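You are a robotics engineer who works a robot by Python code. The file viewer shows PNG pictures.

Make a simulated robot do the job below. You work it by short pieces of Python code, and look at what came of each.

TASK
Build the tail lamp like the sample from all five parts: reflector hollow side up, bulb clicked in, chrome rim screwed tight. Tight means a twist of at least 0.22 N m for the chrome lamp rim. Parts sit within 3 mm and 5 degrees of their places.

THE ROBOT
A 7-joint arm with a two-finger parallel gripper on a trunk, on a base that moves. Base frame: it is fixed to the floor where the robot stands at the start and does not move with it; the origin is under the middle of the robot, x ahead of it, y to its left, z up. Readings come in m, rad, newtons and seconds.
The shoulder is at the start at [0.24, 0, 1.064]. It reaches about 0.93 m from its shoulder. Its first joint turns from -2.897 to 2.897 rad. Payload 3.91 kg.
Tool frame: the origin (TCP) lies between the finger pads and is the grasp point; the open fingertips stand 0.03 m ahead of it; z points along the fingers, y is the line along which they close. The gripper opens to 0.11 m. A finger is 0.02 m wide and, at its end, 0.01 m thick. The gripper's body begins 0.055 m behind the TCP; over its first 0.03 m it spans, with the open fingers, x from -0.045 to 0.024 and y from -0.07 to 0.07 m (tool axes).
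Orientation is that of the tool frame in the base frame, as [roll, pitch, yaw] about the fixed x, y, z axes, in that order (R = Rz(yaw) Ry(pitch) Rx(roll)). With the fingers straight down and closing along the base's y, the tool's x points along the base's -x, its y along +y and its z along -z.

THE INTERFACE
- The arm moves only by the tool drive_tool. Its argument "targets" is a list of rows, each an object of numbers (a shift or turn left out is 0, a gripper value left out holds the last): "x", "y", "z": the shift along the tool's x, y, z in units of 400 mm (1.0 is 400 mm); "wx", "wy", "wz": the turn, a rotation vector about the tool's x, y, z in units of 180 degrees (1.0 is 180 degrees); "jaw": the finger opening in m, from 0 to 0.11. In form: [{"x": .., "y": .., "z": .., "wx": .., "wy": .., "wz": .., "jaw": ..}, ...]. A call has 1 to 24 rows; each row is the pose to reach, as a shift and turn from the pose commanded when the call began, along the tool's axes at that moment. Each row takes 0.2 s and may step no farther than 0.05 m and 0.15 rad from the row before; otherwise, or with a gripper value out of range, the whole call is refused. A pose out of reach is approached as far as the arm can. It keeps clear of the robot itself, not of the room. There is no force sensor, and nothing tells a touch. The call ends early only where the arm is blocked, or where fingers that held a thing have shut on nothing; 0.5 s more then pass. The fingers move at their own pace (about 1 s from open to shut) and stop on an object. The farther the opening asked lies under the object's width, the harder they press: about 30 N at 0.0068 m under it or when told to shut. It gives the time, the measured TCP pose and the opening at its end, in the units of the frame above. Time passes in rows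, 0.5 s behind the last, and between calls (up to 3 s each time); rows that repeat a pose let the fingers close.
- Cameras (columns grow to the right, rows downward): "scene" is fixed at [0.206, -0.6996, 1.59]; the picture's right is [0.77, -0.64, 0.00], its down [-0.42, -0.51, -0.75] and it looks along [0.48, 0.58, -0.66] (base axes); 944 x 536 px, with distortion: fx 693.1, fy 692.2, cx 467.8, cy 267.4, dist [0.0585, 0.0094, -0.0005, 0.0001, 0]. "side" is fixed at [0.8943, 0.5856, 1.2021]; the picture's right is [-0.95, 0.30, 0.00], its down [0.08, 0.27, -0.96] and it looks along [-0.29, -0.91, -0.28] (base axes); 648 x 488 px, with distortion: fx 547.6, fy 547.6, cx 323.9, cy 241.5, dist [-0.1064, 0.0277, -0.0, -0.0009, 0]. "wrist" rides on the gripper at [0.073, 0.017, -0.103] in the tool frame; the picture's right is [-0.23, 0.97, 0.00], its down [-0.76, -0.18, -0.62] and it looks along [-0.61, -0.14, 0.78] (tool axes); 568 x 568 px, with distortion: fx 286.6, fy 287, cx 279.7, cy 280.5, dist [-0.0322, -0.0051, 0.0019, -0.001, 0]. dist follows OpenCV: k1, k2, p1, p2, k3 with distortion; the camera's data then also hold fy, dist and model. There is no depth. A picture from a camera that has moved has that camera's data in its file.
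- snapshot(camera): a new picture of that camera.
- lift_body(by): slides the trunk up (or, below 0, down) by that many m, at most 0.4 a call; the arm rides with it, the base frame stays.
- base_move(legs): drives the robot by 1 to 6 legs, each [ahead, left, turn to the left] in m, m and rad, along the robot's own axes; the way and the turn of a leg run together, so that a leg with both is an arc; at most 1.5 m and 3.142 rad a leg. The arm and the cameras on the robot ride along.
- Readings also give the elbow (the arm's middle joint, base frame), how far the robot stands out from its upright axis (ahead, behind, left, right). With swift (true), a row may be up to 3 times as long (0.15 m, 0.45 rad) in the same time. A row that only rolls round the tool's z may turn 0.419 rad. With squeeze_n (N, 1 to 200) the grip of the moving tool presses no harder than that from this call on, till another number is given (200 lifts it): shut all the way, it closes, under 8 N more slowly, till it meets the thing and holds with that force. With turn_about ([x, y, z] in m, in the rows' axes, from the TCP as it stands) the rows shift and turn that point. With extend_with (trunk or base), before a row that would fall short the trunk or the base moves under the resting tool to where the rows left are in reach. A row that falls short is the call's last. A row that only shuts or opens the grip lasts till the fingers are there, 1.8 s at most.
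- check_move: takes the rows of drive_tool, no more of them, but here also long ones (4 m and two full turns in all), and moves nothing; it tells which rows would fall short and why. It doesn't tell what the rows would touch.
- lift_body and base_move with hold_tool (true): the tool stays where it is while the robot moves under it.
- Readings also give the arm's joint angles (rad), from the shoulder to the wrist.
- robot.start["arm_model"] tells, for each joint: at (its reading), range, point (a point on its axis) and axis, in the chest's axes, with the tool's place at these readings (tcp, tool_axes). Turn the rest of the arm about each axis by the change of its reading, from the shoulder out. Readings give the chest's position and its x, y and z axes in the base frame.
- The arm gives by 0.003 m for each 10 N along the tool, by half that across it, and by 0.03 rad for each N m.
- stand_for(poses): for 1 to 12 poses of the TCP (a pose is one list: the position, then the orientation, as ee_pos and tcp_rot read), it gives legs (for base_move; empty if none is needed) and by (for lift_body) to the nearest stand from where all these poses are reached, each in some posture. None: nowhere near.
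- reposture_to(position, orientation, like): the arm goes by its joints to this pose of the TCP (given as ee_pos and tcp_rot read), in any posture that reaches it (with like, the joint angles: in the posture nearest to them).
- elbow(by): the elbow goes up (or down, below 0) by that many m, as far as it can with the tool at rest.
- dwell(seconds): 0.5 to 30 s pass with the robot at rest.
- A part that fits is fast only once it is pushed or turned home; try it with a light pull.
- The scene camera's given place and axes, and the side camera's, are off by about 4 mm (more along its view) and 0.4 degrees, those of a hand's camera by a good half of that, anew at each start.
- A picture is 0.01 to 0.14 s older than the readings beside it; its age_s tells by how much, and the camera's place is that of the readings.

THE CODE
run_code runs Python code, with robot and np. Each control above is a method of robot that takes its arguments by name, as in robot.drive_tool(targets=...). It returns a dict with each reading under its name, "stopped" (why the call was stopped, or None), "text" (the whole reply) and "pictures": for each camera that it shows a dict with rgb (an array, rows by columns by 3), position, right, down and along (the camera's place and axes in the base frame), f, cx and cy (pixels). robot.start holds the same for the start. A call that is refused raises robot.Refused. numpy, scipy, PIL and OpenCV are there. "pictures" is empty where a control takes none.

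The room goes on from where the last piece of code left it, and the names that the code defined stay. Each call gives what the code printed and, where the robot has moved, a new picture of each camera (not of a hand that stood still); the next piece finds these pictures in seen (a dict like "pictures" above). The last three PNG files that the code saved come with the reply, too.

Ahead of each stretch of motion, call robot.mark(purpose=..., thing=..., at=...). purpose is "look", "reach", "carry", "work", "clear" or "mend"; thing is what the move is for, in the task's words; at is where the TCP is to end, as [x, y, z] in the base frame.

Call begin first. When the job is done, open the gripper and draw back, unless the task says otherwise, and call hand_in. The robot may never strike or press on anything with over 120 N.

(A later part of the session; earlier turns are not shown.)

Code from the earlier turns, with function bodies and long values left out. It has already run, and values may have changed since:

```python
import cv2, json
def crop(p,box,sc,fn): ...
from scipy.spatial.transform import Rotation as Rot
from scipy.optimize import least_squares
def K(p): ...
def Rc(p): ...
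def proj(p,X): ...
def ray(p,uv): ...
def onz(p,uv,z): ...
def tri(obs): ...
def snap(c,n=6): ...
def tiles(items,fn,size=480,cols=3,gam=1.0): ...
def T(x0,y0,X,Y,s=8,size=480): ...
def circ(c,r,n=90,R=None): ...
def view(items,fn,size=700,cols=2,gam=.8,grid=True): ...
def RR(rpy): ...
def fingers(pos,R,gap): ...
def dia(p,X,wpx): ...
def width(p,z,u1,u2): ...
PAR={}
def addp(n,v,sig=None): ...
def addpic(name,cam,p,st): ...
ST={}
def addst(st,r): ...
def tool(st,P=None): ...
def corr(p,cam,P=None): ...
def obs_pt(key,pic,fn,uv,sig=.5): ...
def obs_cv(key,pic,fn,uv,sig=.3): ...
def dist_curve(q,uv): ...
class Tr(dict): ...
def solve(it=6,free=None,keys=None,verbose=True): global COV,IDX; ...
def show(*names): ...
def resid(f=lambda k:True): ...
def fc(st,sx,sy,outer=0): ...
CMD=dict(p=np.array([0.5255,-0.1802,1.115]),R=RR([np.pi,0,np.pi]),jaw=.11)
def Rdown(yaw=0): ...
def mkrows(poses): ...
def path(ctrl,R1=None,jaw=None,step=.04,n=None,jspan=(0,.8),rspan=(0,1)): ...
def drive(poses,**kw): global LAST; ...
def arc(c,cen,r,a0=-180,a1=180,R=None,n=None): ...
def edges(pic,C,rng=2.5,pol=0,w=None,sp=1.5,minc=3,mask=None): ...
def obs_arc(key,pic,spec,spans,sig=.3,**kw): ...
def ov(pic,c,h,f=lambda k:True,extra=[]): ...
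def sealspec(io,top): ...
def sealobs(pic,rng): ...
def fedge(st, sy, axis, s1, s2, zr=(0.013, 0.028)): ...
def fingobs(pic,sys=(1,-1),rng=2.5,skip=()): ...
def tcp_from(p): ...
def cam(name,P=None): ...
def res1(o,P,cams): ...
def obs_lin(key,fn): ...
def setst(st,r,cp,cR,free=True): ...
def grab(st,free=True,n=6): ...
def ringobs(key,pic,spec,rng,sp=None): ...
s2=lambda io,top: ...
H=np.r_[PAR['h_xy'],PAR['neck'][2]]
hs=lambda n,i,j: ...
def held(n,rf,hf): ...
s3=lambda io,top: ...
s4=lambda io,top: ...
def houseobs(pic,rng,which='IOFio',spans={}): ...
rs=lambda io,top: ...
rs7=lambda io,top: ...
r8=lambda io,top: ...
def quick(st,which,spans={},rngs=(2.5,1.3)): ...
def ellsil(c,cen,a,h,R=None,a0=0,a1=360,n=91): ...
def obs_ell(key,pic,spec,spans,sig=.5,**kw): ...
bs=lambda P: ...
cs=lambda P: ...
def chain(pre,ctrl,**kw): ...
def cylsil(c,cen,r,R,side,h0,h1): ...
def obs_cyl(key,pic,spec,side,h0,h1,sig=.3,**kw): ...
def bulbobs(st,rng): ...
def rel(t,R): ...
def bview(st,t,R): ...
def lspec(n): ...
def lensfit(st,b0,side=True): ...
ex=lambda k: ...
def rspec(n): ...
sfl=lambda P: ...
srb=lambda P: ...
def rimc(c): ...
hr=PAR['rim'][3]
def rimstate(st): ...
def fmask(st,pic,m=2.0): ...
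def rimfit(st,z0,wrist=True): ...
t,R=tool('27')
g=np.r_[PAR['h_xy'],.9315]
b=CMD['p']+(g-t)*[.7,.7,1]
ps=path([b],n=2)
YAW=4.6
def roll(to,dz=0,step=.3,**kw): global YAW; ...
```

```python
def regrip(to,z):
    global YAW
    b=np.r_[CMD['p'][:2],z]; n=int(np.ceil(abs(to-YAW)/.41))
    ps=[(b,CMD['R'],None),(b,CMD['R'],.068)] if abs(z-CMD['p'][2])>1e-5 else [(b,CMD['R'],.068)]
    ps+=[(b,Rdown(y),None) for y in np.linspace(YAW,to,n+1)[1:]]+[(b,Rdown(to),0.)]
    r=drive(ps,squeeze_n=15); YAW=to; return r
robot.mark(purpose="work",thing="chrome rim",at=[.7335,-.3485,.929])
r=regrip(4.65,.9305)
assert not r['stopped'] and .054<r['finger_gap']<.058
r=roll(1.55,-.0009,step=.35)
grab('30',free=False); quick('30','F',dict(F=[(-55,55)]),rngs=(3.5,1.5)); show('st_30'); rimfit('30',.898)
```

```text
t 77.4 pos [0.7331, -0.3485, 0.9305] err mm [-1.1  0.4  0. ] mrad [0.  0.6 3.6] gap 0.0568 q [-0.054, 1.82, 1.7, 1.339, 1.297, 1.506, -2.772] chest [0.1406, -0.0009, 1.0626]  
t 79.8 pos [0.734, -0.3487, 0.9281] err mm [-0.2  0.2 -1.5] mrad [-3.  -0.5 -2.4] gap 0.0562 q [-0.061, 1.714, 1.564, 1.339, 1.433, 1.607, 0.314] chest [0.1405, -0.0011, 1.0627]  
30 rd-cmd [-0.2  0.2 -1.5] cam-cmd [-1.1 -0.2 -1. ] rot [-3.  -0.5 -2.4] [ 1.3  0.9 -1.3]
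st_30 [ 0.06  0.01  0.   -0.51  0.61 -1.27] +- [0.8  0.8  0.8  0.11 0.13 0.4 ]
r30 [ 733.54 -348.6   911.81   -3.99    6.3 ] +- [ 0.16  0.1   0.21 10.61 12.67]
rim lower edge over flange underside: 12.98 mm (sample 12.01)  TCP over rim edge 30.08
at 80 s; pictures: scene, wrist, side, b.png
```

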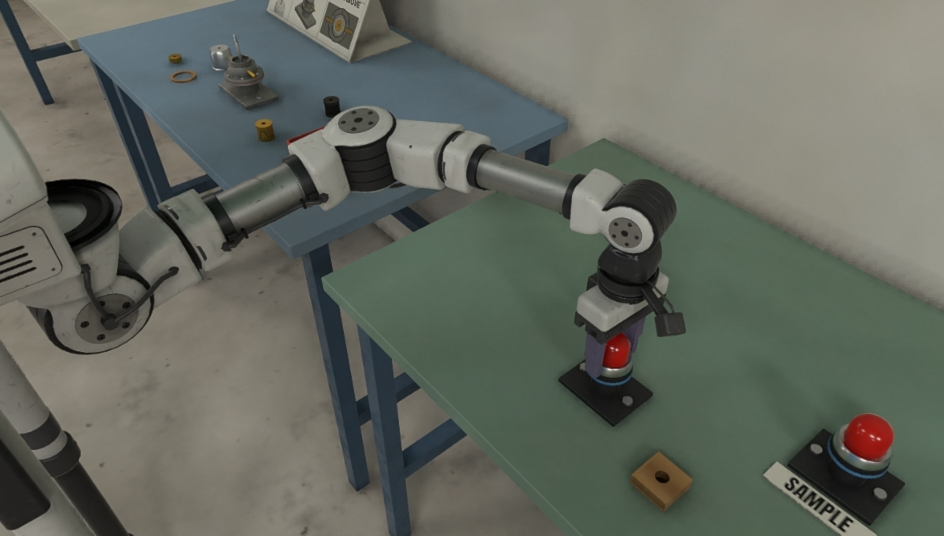

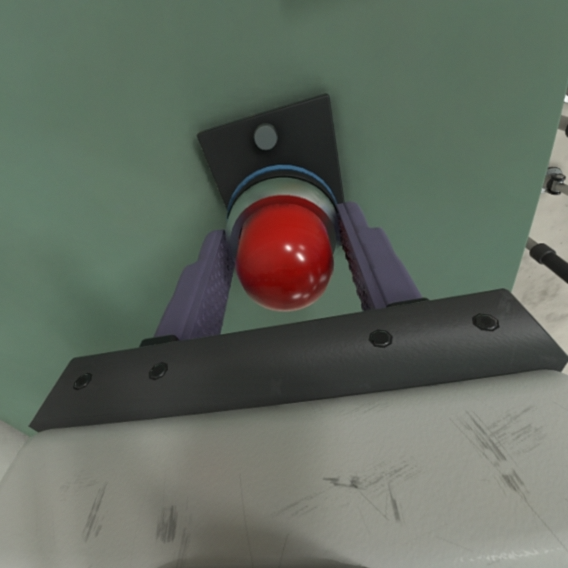

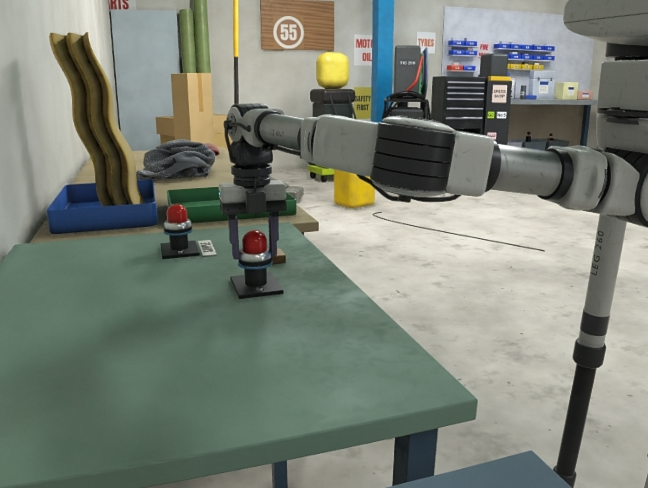

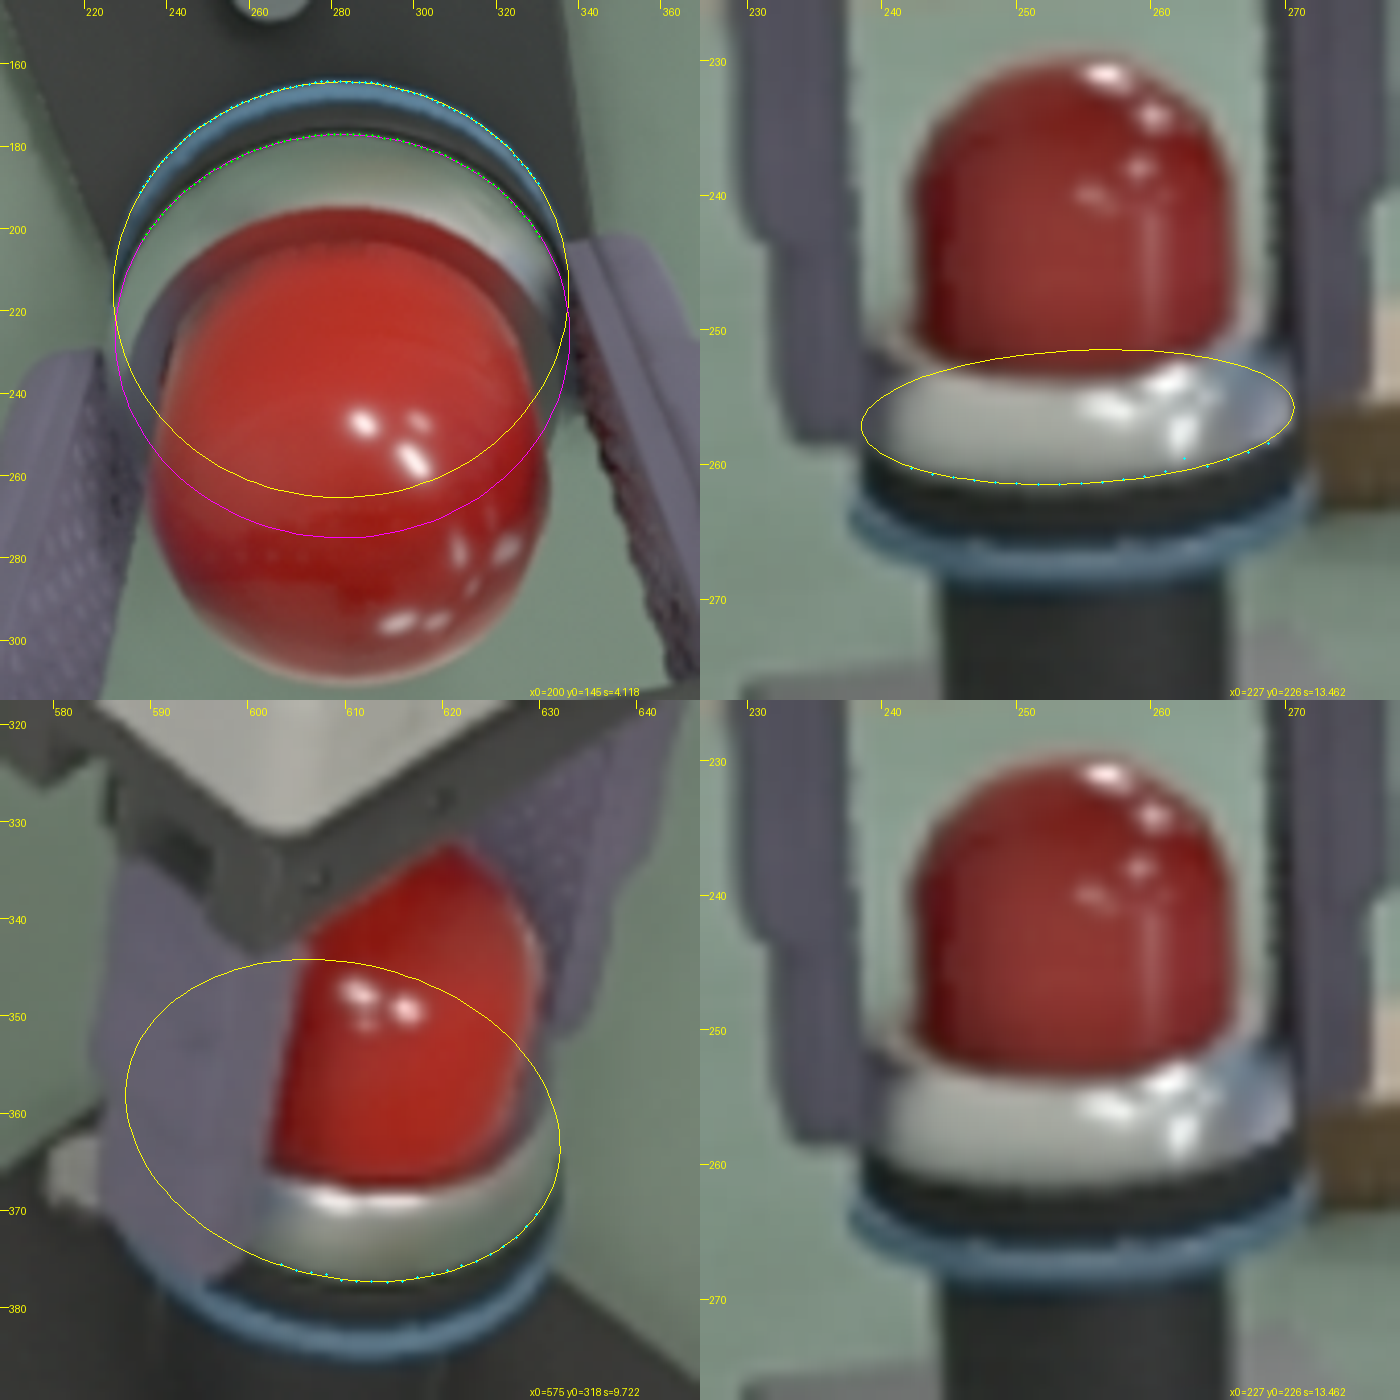

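```python
def lag(r): return Rot.from_matrix(RR(r['tcp_rot'])@CMD['R'].T).as_rotvec()[2]
r=roll(-1.0,0,step=.32)
grab('31',free=False); quick('31','F',dict(F=[(-55,55)]),rngs=(3.5,1.5)); show('st_31'); rimfit('31',.8978)
```

```text
t 81.9 pos [0.7341, -0.3485, 0.9276] err mm [-0.1  0.4 -2. ] mrad [ 1.4  5.2 -6.6] gap 0.0562 q [-0.059, 1.669, 1.508, 1.339, 1.487, 1.653, 2.862] chest [0.1407, -0.0012, 1.0626]  
31 rd-cmd [-0.1  0.4 -2. ] cam-cmd [-0.2  1.3 -0.5] rot [ 1.4  5.2 -6.6] [-2.4  2.9 -5.2]
st_31 [-0.05  0.01  0.   -0.45  0.25 -1.31] +- [0.8  0.8  0.8  0.11 0.13 0.45]
r31 [ 733.44 -348.43  911.19   -6.57   -8.65] +- [ 0.16  0.11  0.21  9.52 14.78]
rim lower edge over flange underside: 12.36 mm (sample 12.01)  TCP over rim edge 30.67
at 82 s; pictures: scene, wrist, side, b.png
```

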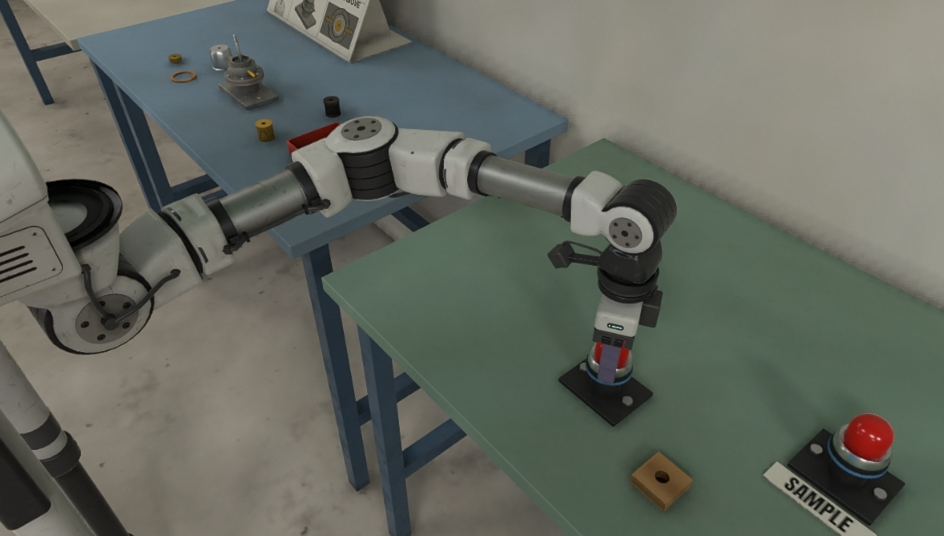

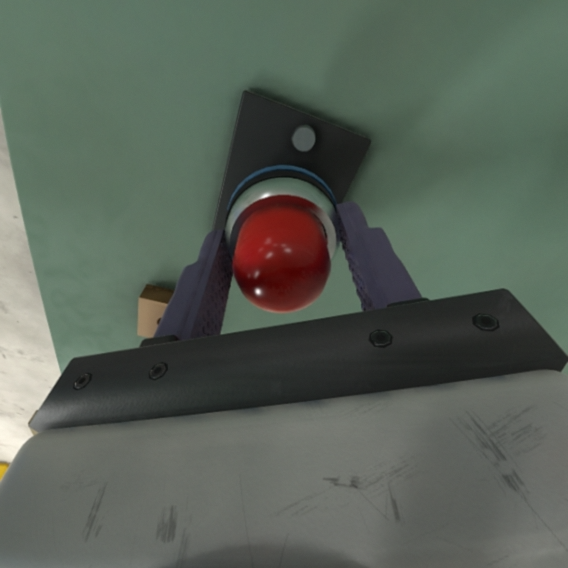

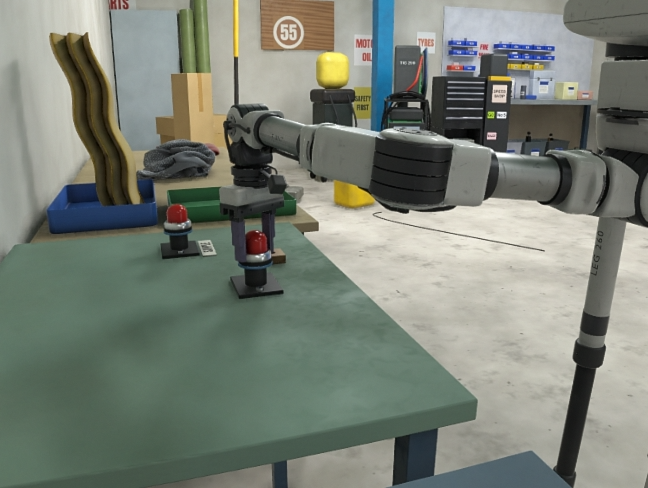

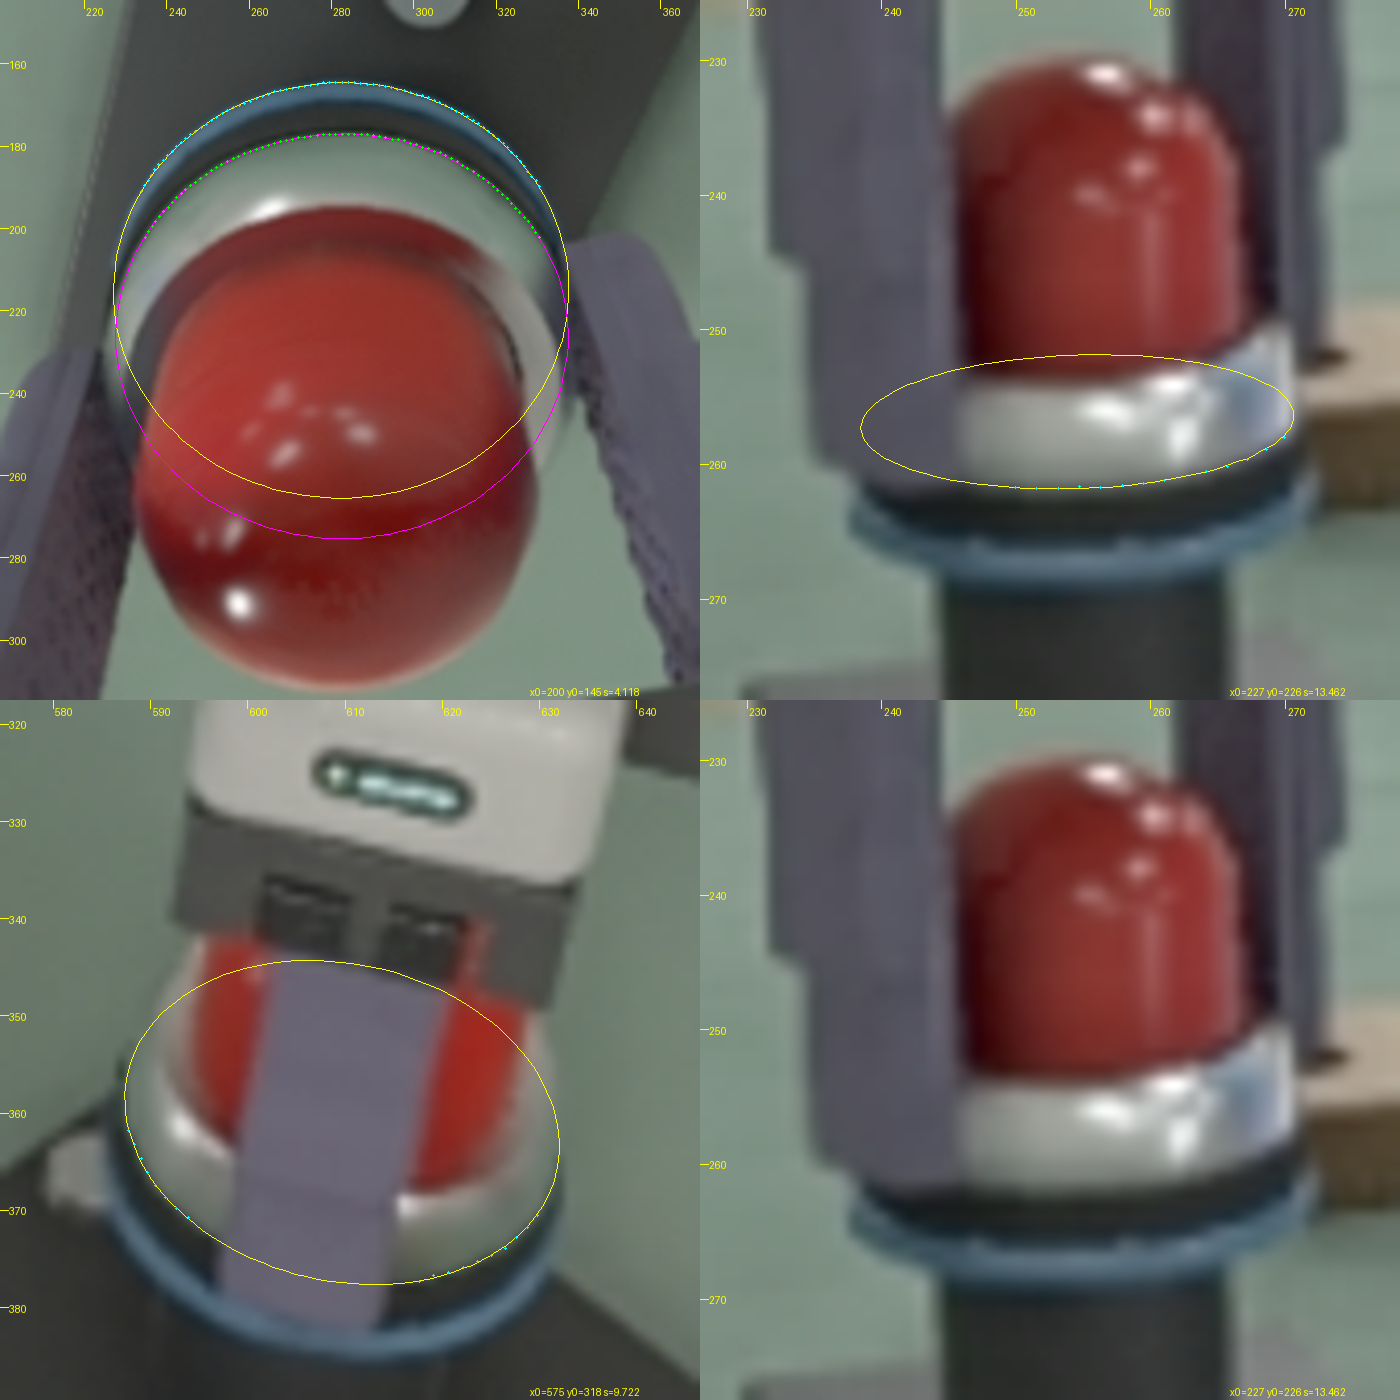

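```python
r=regrip(4.65,.9295)
assert not r['stopped'] and .054<r['finger_gap']<.058
for y in(3.85,3.25,2.65,2.0,1.55,1.0,.4):
    r=roll(y,0,step=.22)
    if lag(r)>.012 or r['stopped']: break
print('yaw',YAW)
grab('32',free=False); quick('32','F',dict(F=[(-55,55)]),rngs=(3.5,1.5)); show('st_32'); rimfit('32',.8975)
```

```text
t 86.7 pos [0.7336, -0.3477, 0.929] err mm [-0.6  1.2 -0.5] mrad [-1.  -0.5 -2.4] gap 0.0571 q [-0.056, 1.824, 1.707, 1.344, 1.293, 1.497, -2.766] chest [0.1406, -0.0009, 1.0629]  
t 87.9 pos [0.7337, -0.3478, 0.9291] err mm [-0.5  1.1 -0.4] mrad [-1.2 -1.  -3.4] gap 0.0571 q [-0.059, 1.775, 1.644, 1.34, 1.356, 1.545, -1.976] chest [0.1407, -0.0009, 1.063]  
t 88.9 pos [0.7335, -0.3483, 0.9293] err mm [-0.7  0.6 -0.2] mrad [0.5 1.1 0.6] gap 0.0578 q [-0.059, 1.754, 1.618, 1.339, 1.381, 1.567, -1.384] chest [0.1406, -0.0009, 1.063]  
t 90.0 pos [0.735, -0.3484, 0.929] err mm [ 0.8  0.5 -0.5] mrad [ 1.4 -0.8  0.6] gap 0.0573 q [-0.059, 1.737, 1.595, 1.337, 1.403, 1.587, -0.787] chest [0.1406, -0.0009, 1.063]  
t 91.4 pos [0.735, -0.3487, 0.929] err mm [ 0.8  0.2 -0.5] mrad [-0.2  0.5  0.6] gap 0.0561 q [-0.059, 1.719, 1.573, 1.339, 1.426, 1.602, -0.14] chest [0.1406, -0.0009, 1.063]  
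t 92.6 pos [0.7335, -0.3499, 0.9297] err mm [-0.7 -1.   0.2] mrad [-2.9  3.7  1.6] gap 0.057 q [-0.061, 1.709, 1.559, 1.337, 1.436, 1.614, 0.309] chest [0.1406, -0.0009, 1.063]  
t 93.9 pos [0.7335, -0.3502, 0.93] err mm [-0.7 -1.3  0.5] mrad [0.3 0.5 1.6] gap 0.0567 q [-0.061, 1.698, 1.545, 1.339, 1.452, 1.625, 0.857] chest [0.1406, -0.0009, 1.063]  
t 95.2 pos [0.7337, -0.3501, 0.9293] err mm [-0.5 -1.2 -0.2] mrad [-5.5 -1.3 -2.4] gap 0.0566 q [-0.063, 1.686, 1.531, 1.344, 1.468, 1.63, 1.457] chest [0.1406, -0.001, 1.063]  
yaw 0.4
32 rd-cmd [-0.5 -1.2 -0.2] cam-cmd [-0.2  1.4 -1. ] rot [-5.5 -1.3 -2.4] [-6.1 -1.2 -0.1]
st_32 [ 0.02 -0.02 -0.   -0.06  0.76 -0.67] +- [0.8  0.8  0.8  0.13 0.11 0.43]
r32 [ 733.45 -348.46  911.07    0.61    8.13] +- [ 0.12  0.14  0.2  12.24 12.49]
rim lower edge over flange underside: 12.23 mm (sample 12.01)  TCP over rim edge 31.35
at 95 s; pictures: scene, wrist, side, b.png
```

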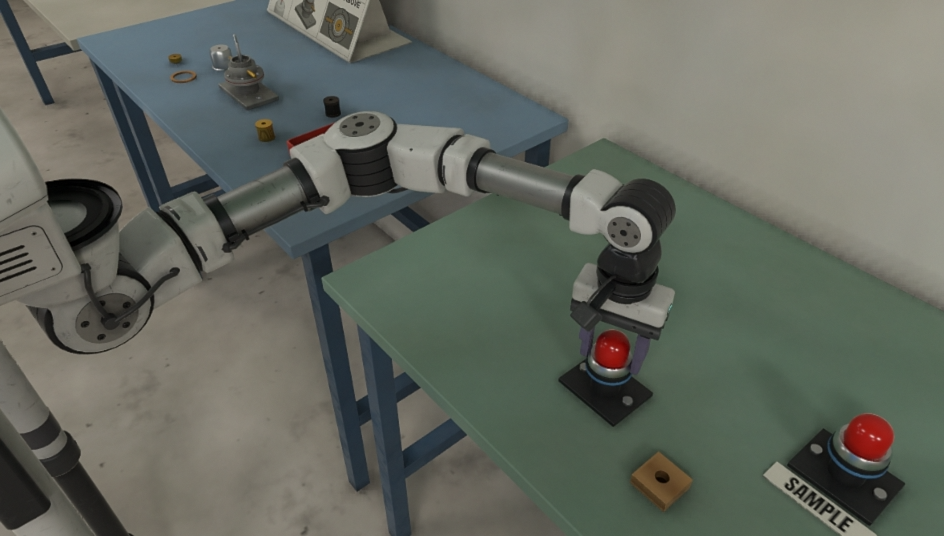

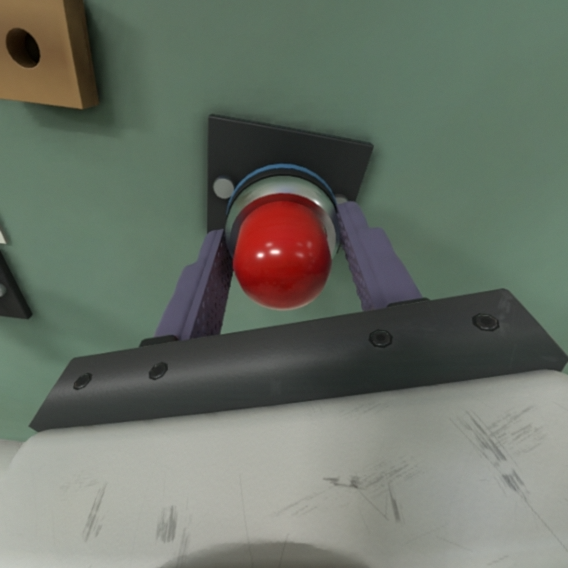

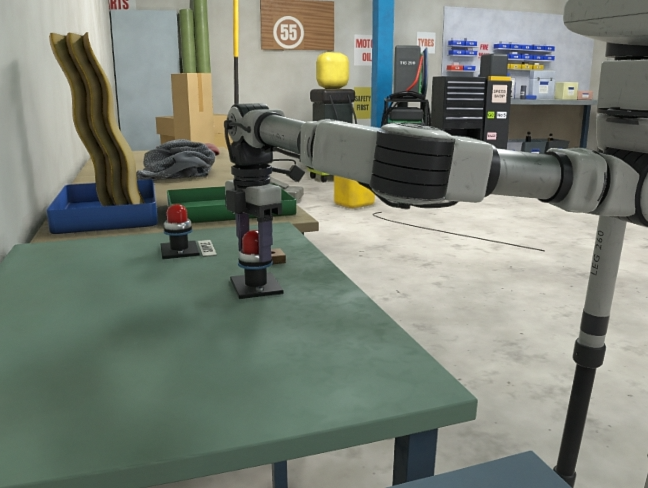

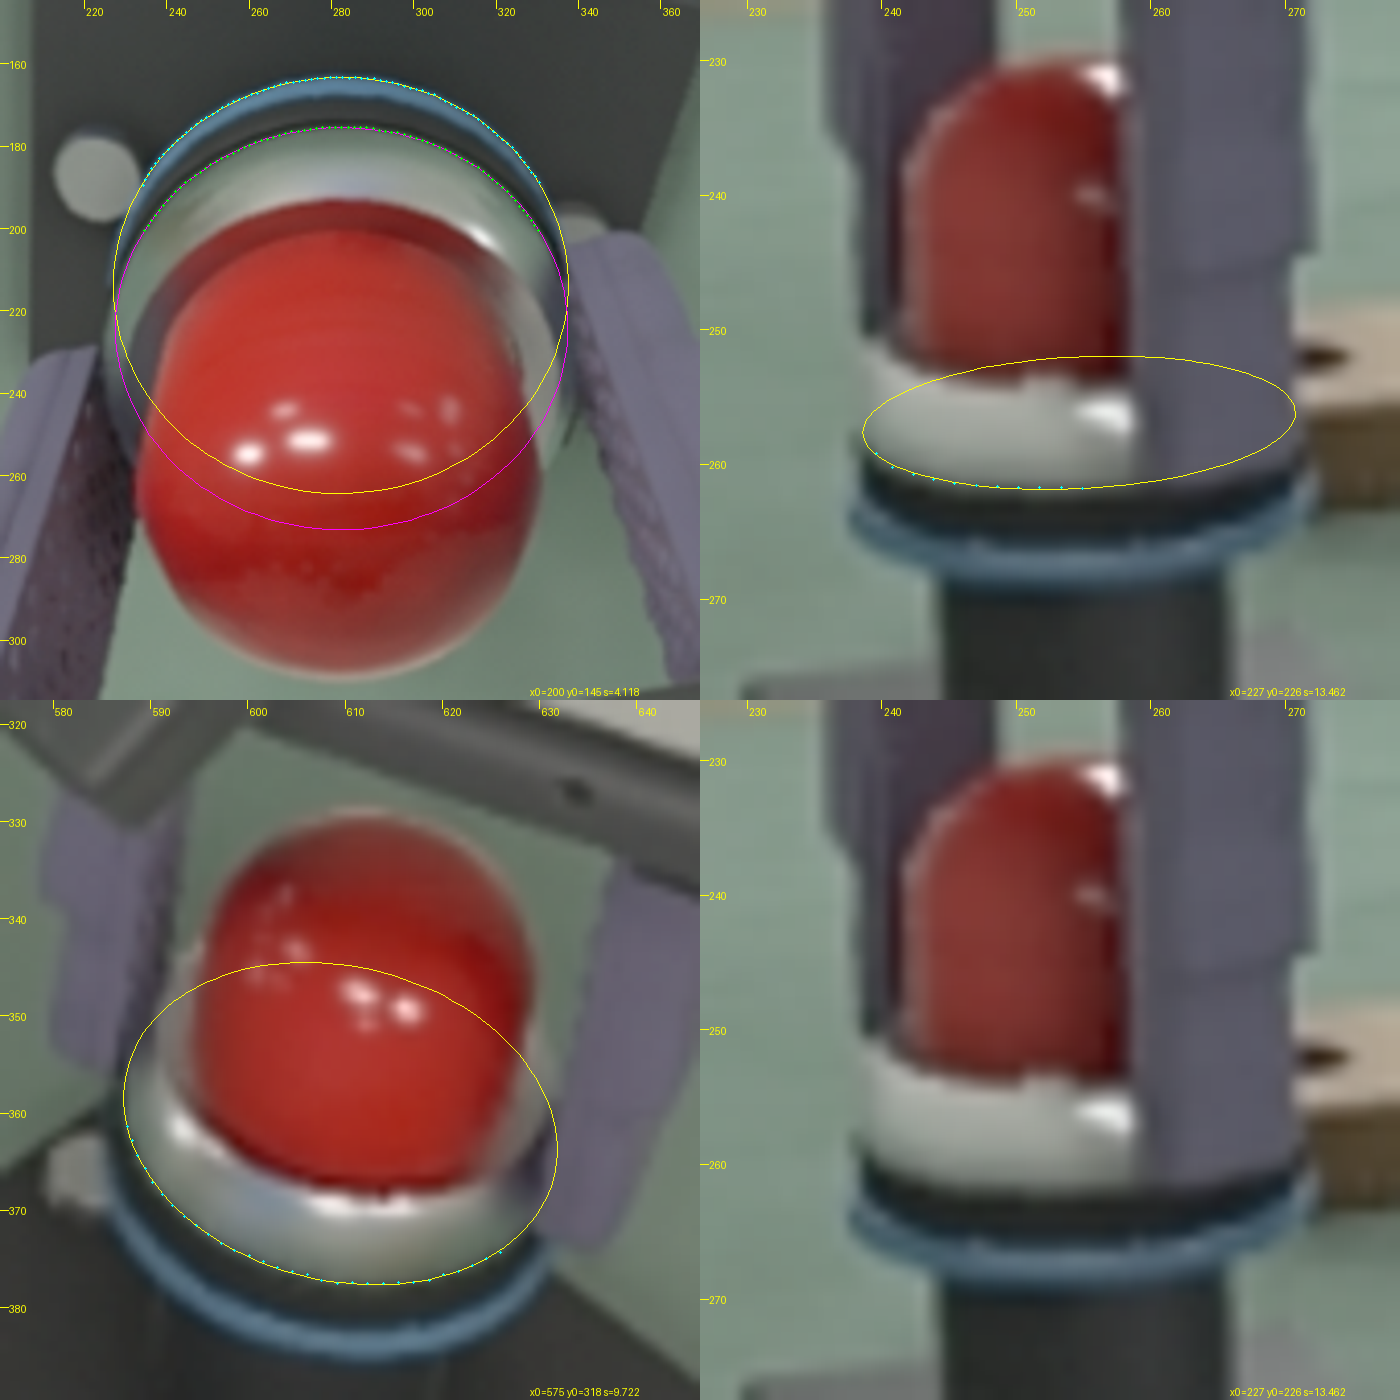

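```python
def relyaw(s0,s1,dbg=False):
    a,b=cam('wrist'+s0),cam('wrist'+s1)
    ga,gb=[cv2.cvtColor(x['rgb'],cv2.COLOR_RGB2GRAY) for x in(a,b)]
    gb=np.clip(gb*(ga[:150].mean()/gb[:150].mean()),0,255).astype(np.uint8)
    m=np.zeros_like(ga); m[8:185,8:-8]=255; m[8:330,8:105]=255; m[8:270,470:-8]=255; m[150:,215:350]=0
    p=cv2.goodFeaturesToTrack(ga,25,.04,10,mask=m,blockSize=7)
    q,ok,_=cv2.calcOpticalFlowPyrLK(ga,gb,p,None,winSize=(17,17),maxLevel=3,criteria=(3,60,1e-4))
    p,q=p[ok[:,0]==1,0],q[ok[:,0]==1,0]; X=onz(a,p,.85); t=tool(s0)[0]
    def f(x):
        Y=t+(X-t-x[3:])@Rot.from_rotvec(x[:3]).as_matrix()
        return np.r_[(proj(a,Y)-q).ravel()/.15,x[:2]/.004,x[3:]/.0007]
    s=least_squares(f,np.zeros(6),loss='soft_l1',x_scale=1e-3)
    print(s0,'->',s1,'n',len(p),'rot mrad',np.round(s.x[:3]*1e3,1),'shift mm',np.round(s.x[3:]*1e3,2),'rms',np.round(np.sqrt(np.mean(s.fun[:-5]**2))*.15,2))
    return s.x[2]
r=roll(YAW-.03,0,step=.0101)
grab('33',free=False); relyaw('32','33')
```

```text
t 96.5 pos [0.7336, -0.3502, 0.9293] err mm [-0.6 -1.3 -0.2] mrad [-2.4 -0.9 -1.4] gap 0.0564 q [-0.061, 1.686, 1.529, 1.34, 1.466, 1.634, 1.489] chest [0.1407, -0.001, 1.063]  
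33 rd-cmd [-0.6 -1.3 -0.2] cam-cmd [-0.2  1.2 -0. ] rot [-2.4 -0.9 -1.4] [-3.5  1.3 -0.9]
32 -> 33 n 11 rot mrad [  2.7   0.4 -30.8] shift mm [-0.25 -0.38 -0.18] rms 0.29
at 97 s; pictures: scene, wrist, side
```

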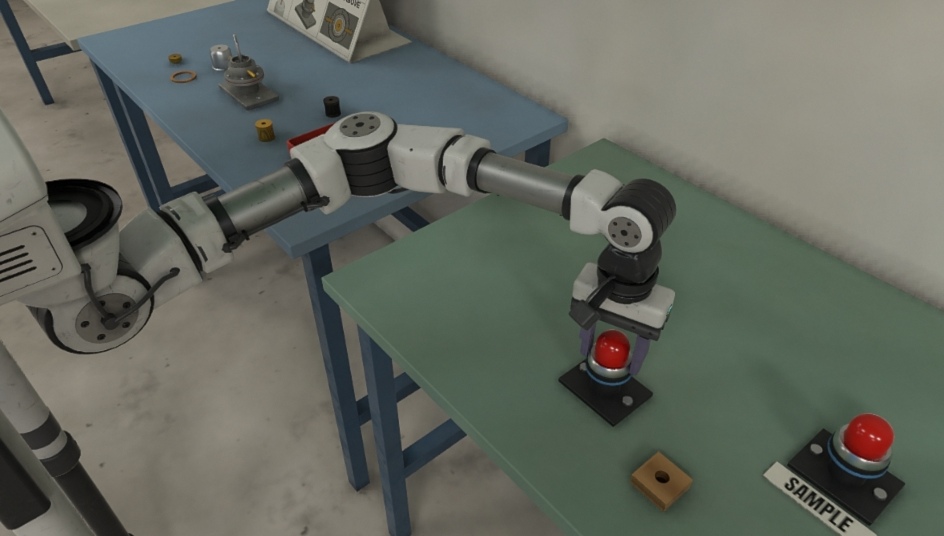

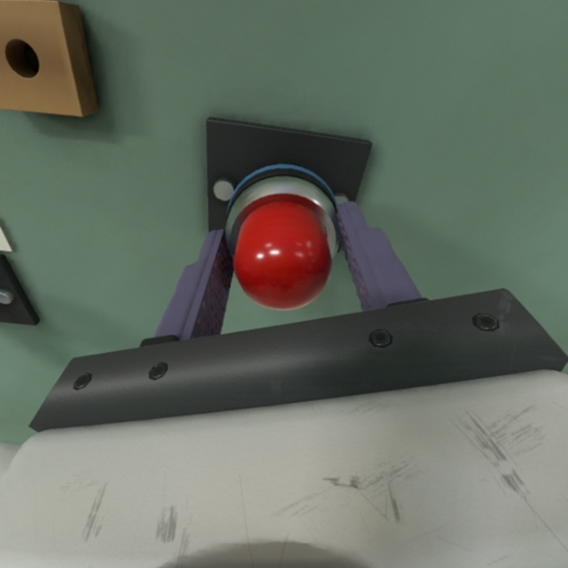

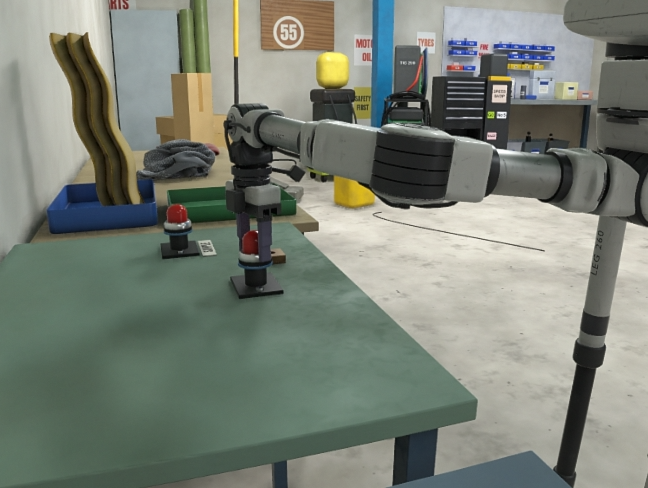

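```python
r=drive([(CMD['p'],CMD['R'],0.)],squeeze_n=200)
grab('34',free=False); relyaw('33','34')
prev='34'
for i in range(4):
    r=roll(YAW-.06,0,step=.031); s=str(35+i)
    grab(s,free=False,n=3); relyaw(prev,s); prev=s
    if lag(r)>.014 or r['stopped']: break
```

```text
t 97.2 pos [0.7336, -0.3503, 0.9293] err mm [-0.6 -1.4 -0.2] mrad [-4.4  1.5 -2.4] gap 0.0559 q [-0.061, 1.686, 1.529, 1.34, 1.466, 1.634, 1.491] chest [0.1407, -0.001, 1.063]  
34 rd-cmd [-0.6 -1.4 -0.2] cam-cmd [-0.1  1.3  0. ] rot [-4.4  1.5 -2.4] [-3.2  1.9 -1.9]
33 -> 34 n 8 rot mrad [ 0.6  0.6 -0.7] shift mm [ 0.03 -0.02  0.08] rms 0.09
t 97.9 pos [0.7342, -0.3499, 0.9291] err mm [ 0.  -1.  -0.4] mrad [-2.4  2.4  6.6] gap 0.0556 q [-0.059, 1.684, 1.529, 1.335, 1.466, 1.637, 1.545] chest [0.1408, -0.001, 1.063]  
35 rd-cmd [ 0.  -1.  -0.4] cam-cmd [ 0.7  0.7 -0.2] rot [-2.4  2.4  6.6] [-2.2  2.7  7.2]
34 -> 35 n 8 rot mrad [  1.9   0.1 -49.3] shift mm [ 0.85 -0.02 -0.24] rms 0.28
t 98.5 pos [0.7342, -0.3499, 0.9292] err mm [ 0.  -1.  -0.3] mrad [-3.3  2.2 20.6] gap 0.0554 q [-0.061, 1.684, 1.527, 1.337, 1.468, 1.637, 1.59] chest [0.1408, -0.0011, 1.063]  
36 rd-cmd [ 0.  -1.  -0.3] cam-cmd [-0.2  1.9  0.8] rot [-3.3  2.2 20.6] [-2.1  2.9 21.6]
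35 -> 36 n 9 rot mrad [ -0.4  -2.8 -45.8] shift mm [-0.11 -0.11 -0.12] rms 0.24
at 99 s; pictures: scene, wrist, side
```

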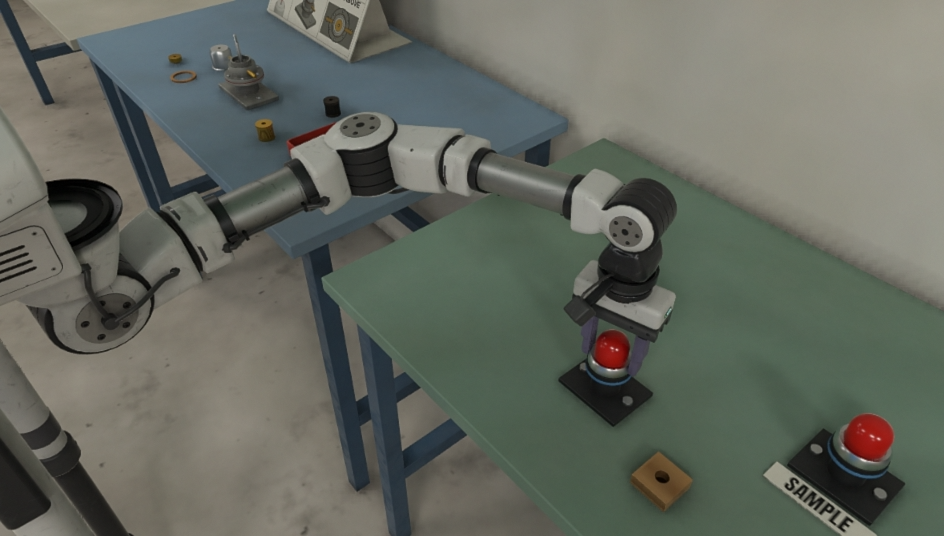

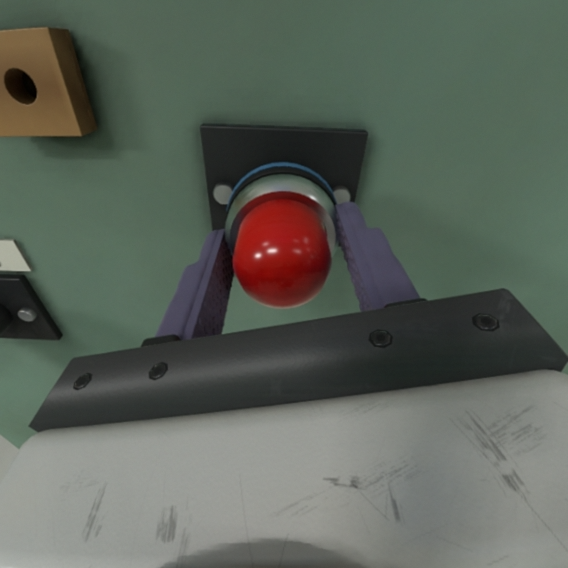

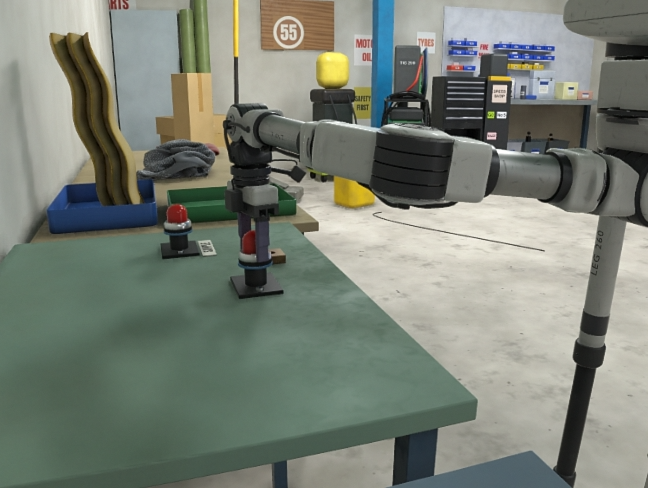

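```python
robot.mark(purpose="clear",thing="chrome rim",at=[.70,-.31,1.06])
r=drive([(CMD['p'],CMD['R'],.078)])
grab('40'); d=relyaw('36','40'); print('torque from spring-back',-d/.03)
quick('40','F',dict(F=[(-55,55)]),rngs=(3.5,1.5)); rimfit('40',.8975)
```

```text
t 99.9 pos [0.7346, -0.3489, 0.9294] err mm [ 0.4 -0.  -0.1] mrad [-4.   1.   2.6] gap 0.0779 q [-0.063, 1.682, 1.527, 1.34, 1.468, 1.637, 1.607] chest [0.1406, -0.0009, 1.063]  
40 rd-cmd [ 0.4 -0.  -0.1] cam-cmd [-0.7  1.6 -0. ] rot [-4.   1.   2.6] [-3.5  2.9  3. ]
36 -> 40 n 13 rot mrad [ -0.3  -0.3 -20.4] shift mm [-0.94  0.27 -0.24] rms 0.22
torque from spring-back 0.6787150269312957
r40 [ 733.49 -348.46  911.01    1.42    8.92] +- [ 0.11  0.13  0.2  12.22 12.61]
rim lower edge over flange underside: 12.17 mm (sample 12.01)  TCP over rim edge 31.64
at 100 s; pictures: scene, wrist, side, b.png
```

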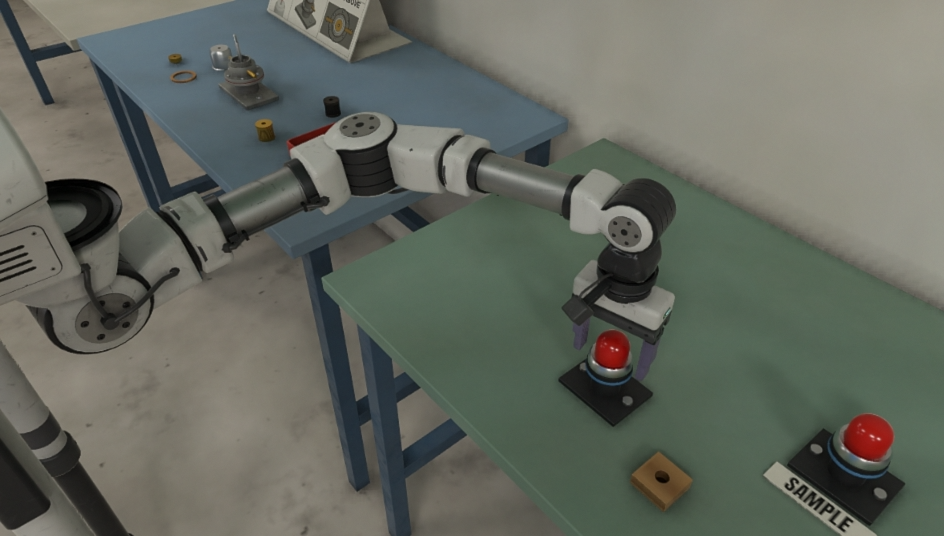

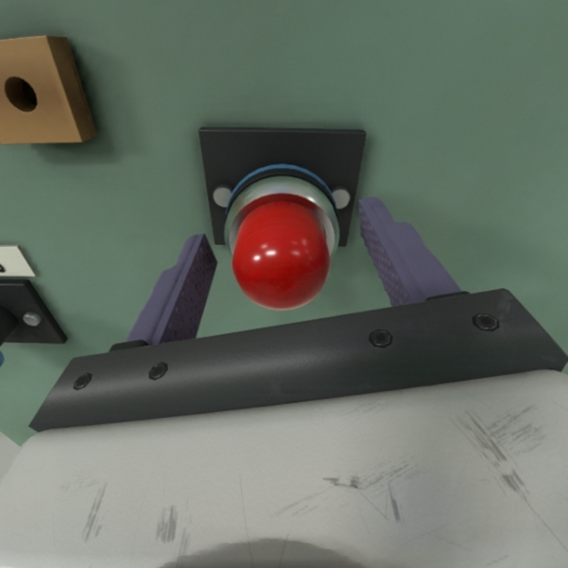

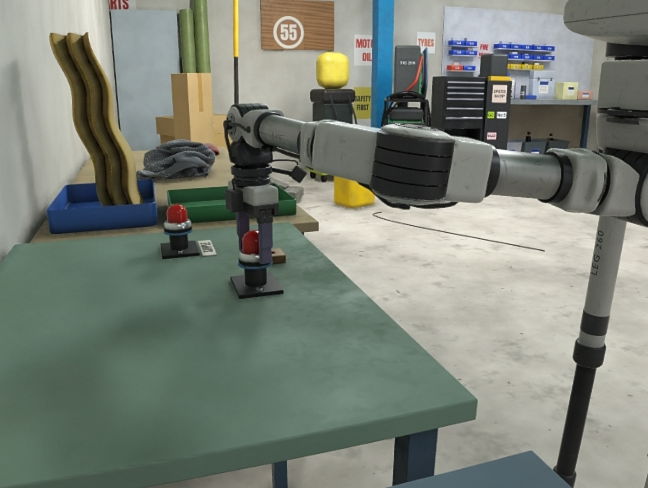

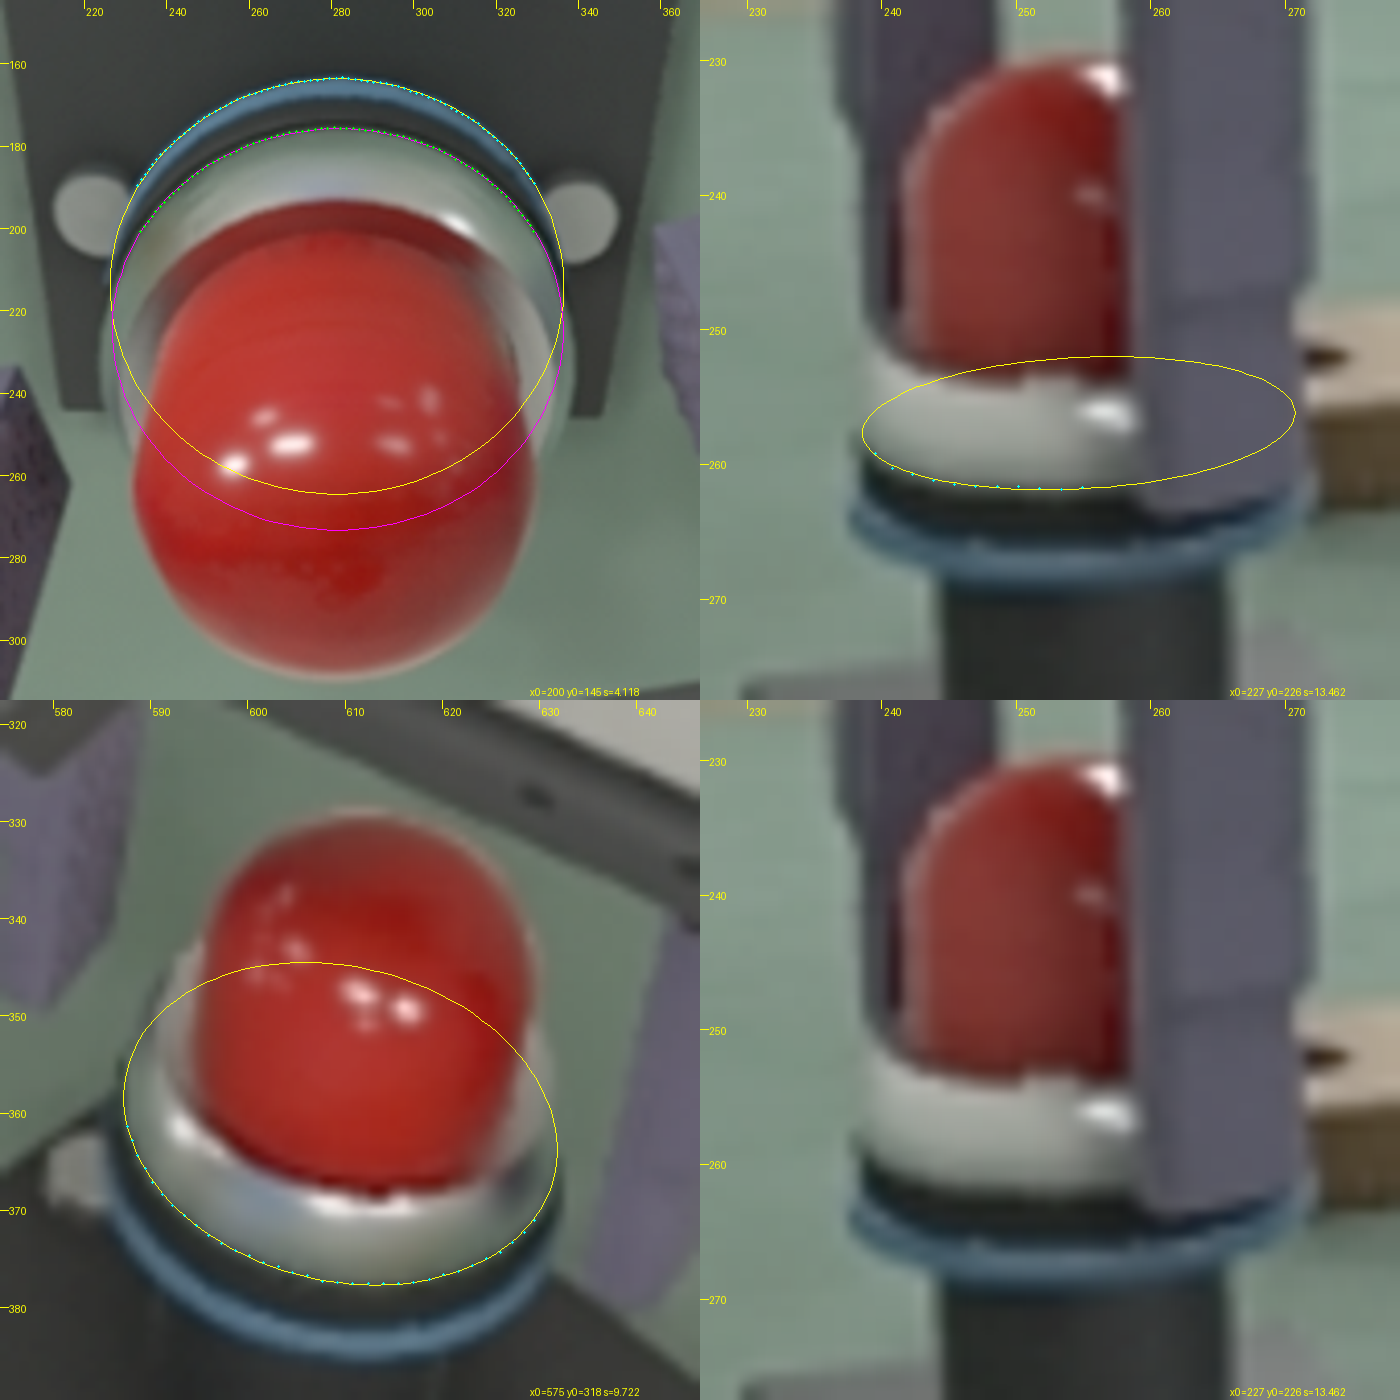

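```python
tgt=np.array([.68,-.30,1.06])
robot.mark(purpose="clear",thing="tail lamp",at=tgt.tolist())
r=drive(path([CMD['p']+[0,0,.07],CMD['p']+[0,0,.11],tgt],step=.04))
grab('41')
view([(cam('scene41'),H+[0,0,.01],45),(cam('scene41'),(863,447),50),(cam('side41'),H+[0,0,.0],34),(cam('side41'),(178,227),28)],'b.png',gam=.8)
```

```text
t 101.5 pos [0.6799, -0.2997, 1.0592] err mm [-0.1  0.3 -0.8] mrad [-5.4 -1.4  2.6] gap 0.0779 q [-0.206, 1.841, 1.332, 1.531, 1.3, 1.808, 1.499] chest [0.1397, -0.0, 1.0656]  
41 rd-cmd [-0.1  0.3 -0.8] cam-cmd [ 0.1  1.3 -0.8] rot [-5.4 -1.4  2.6] [-3.5  0.8  2.4]
at 102 s; pictures: scene, wrist, side, b.png
```

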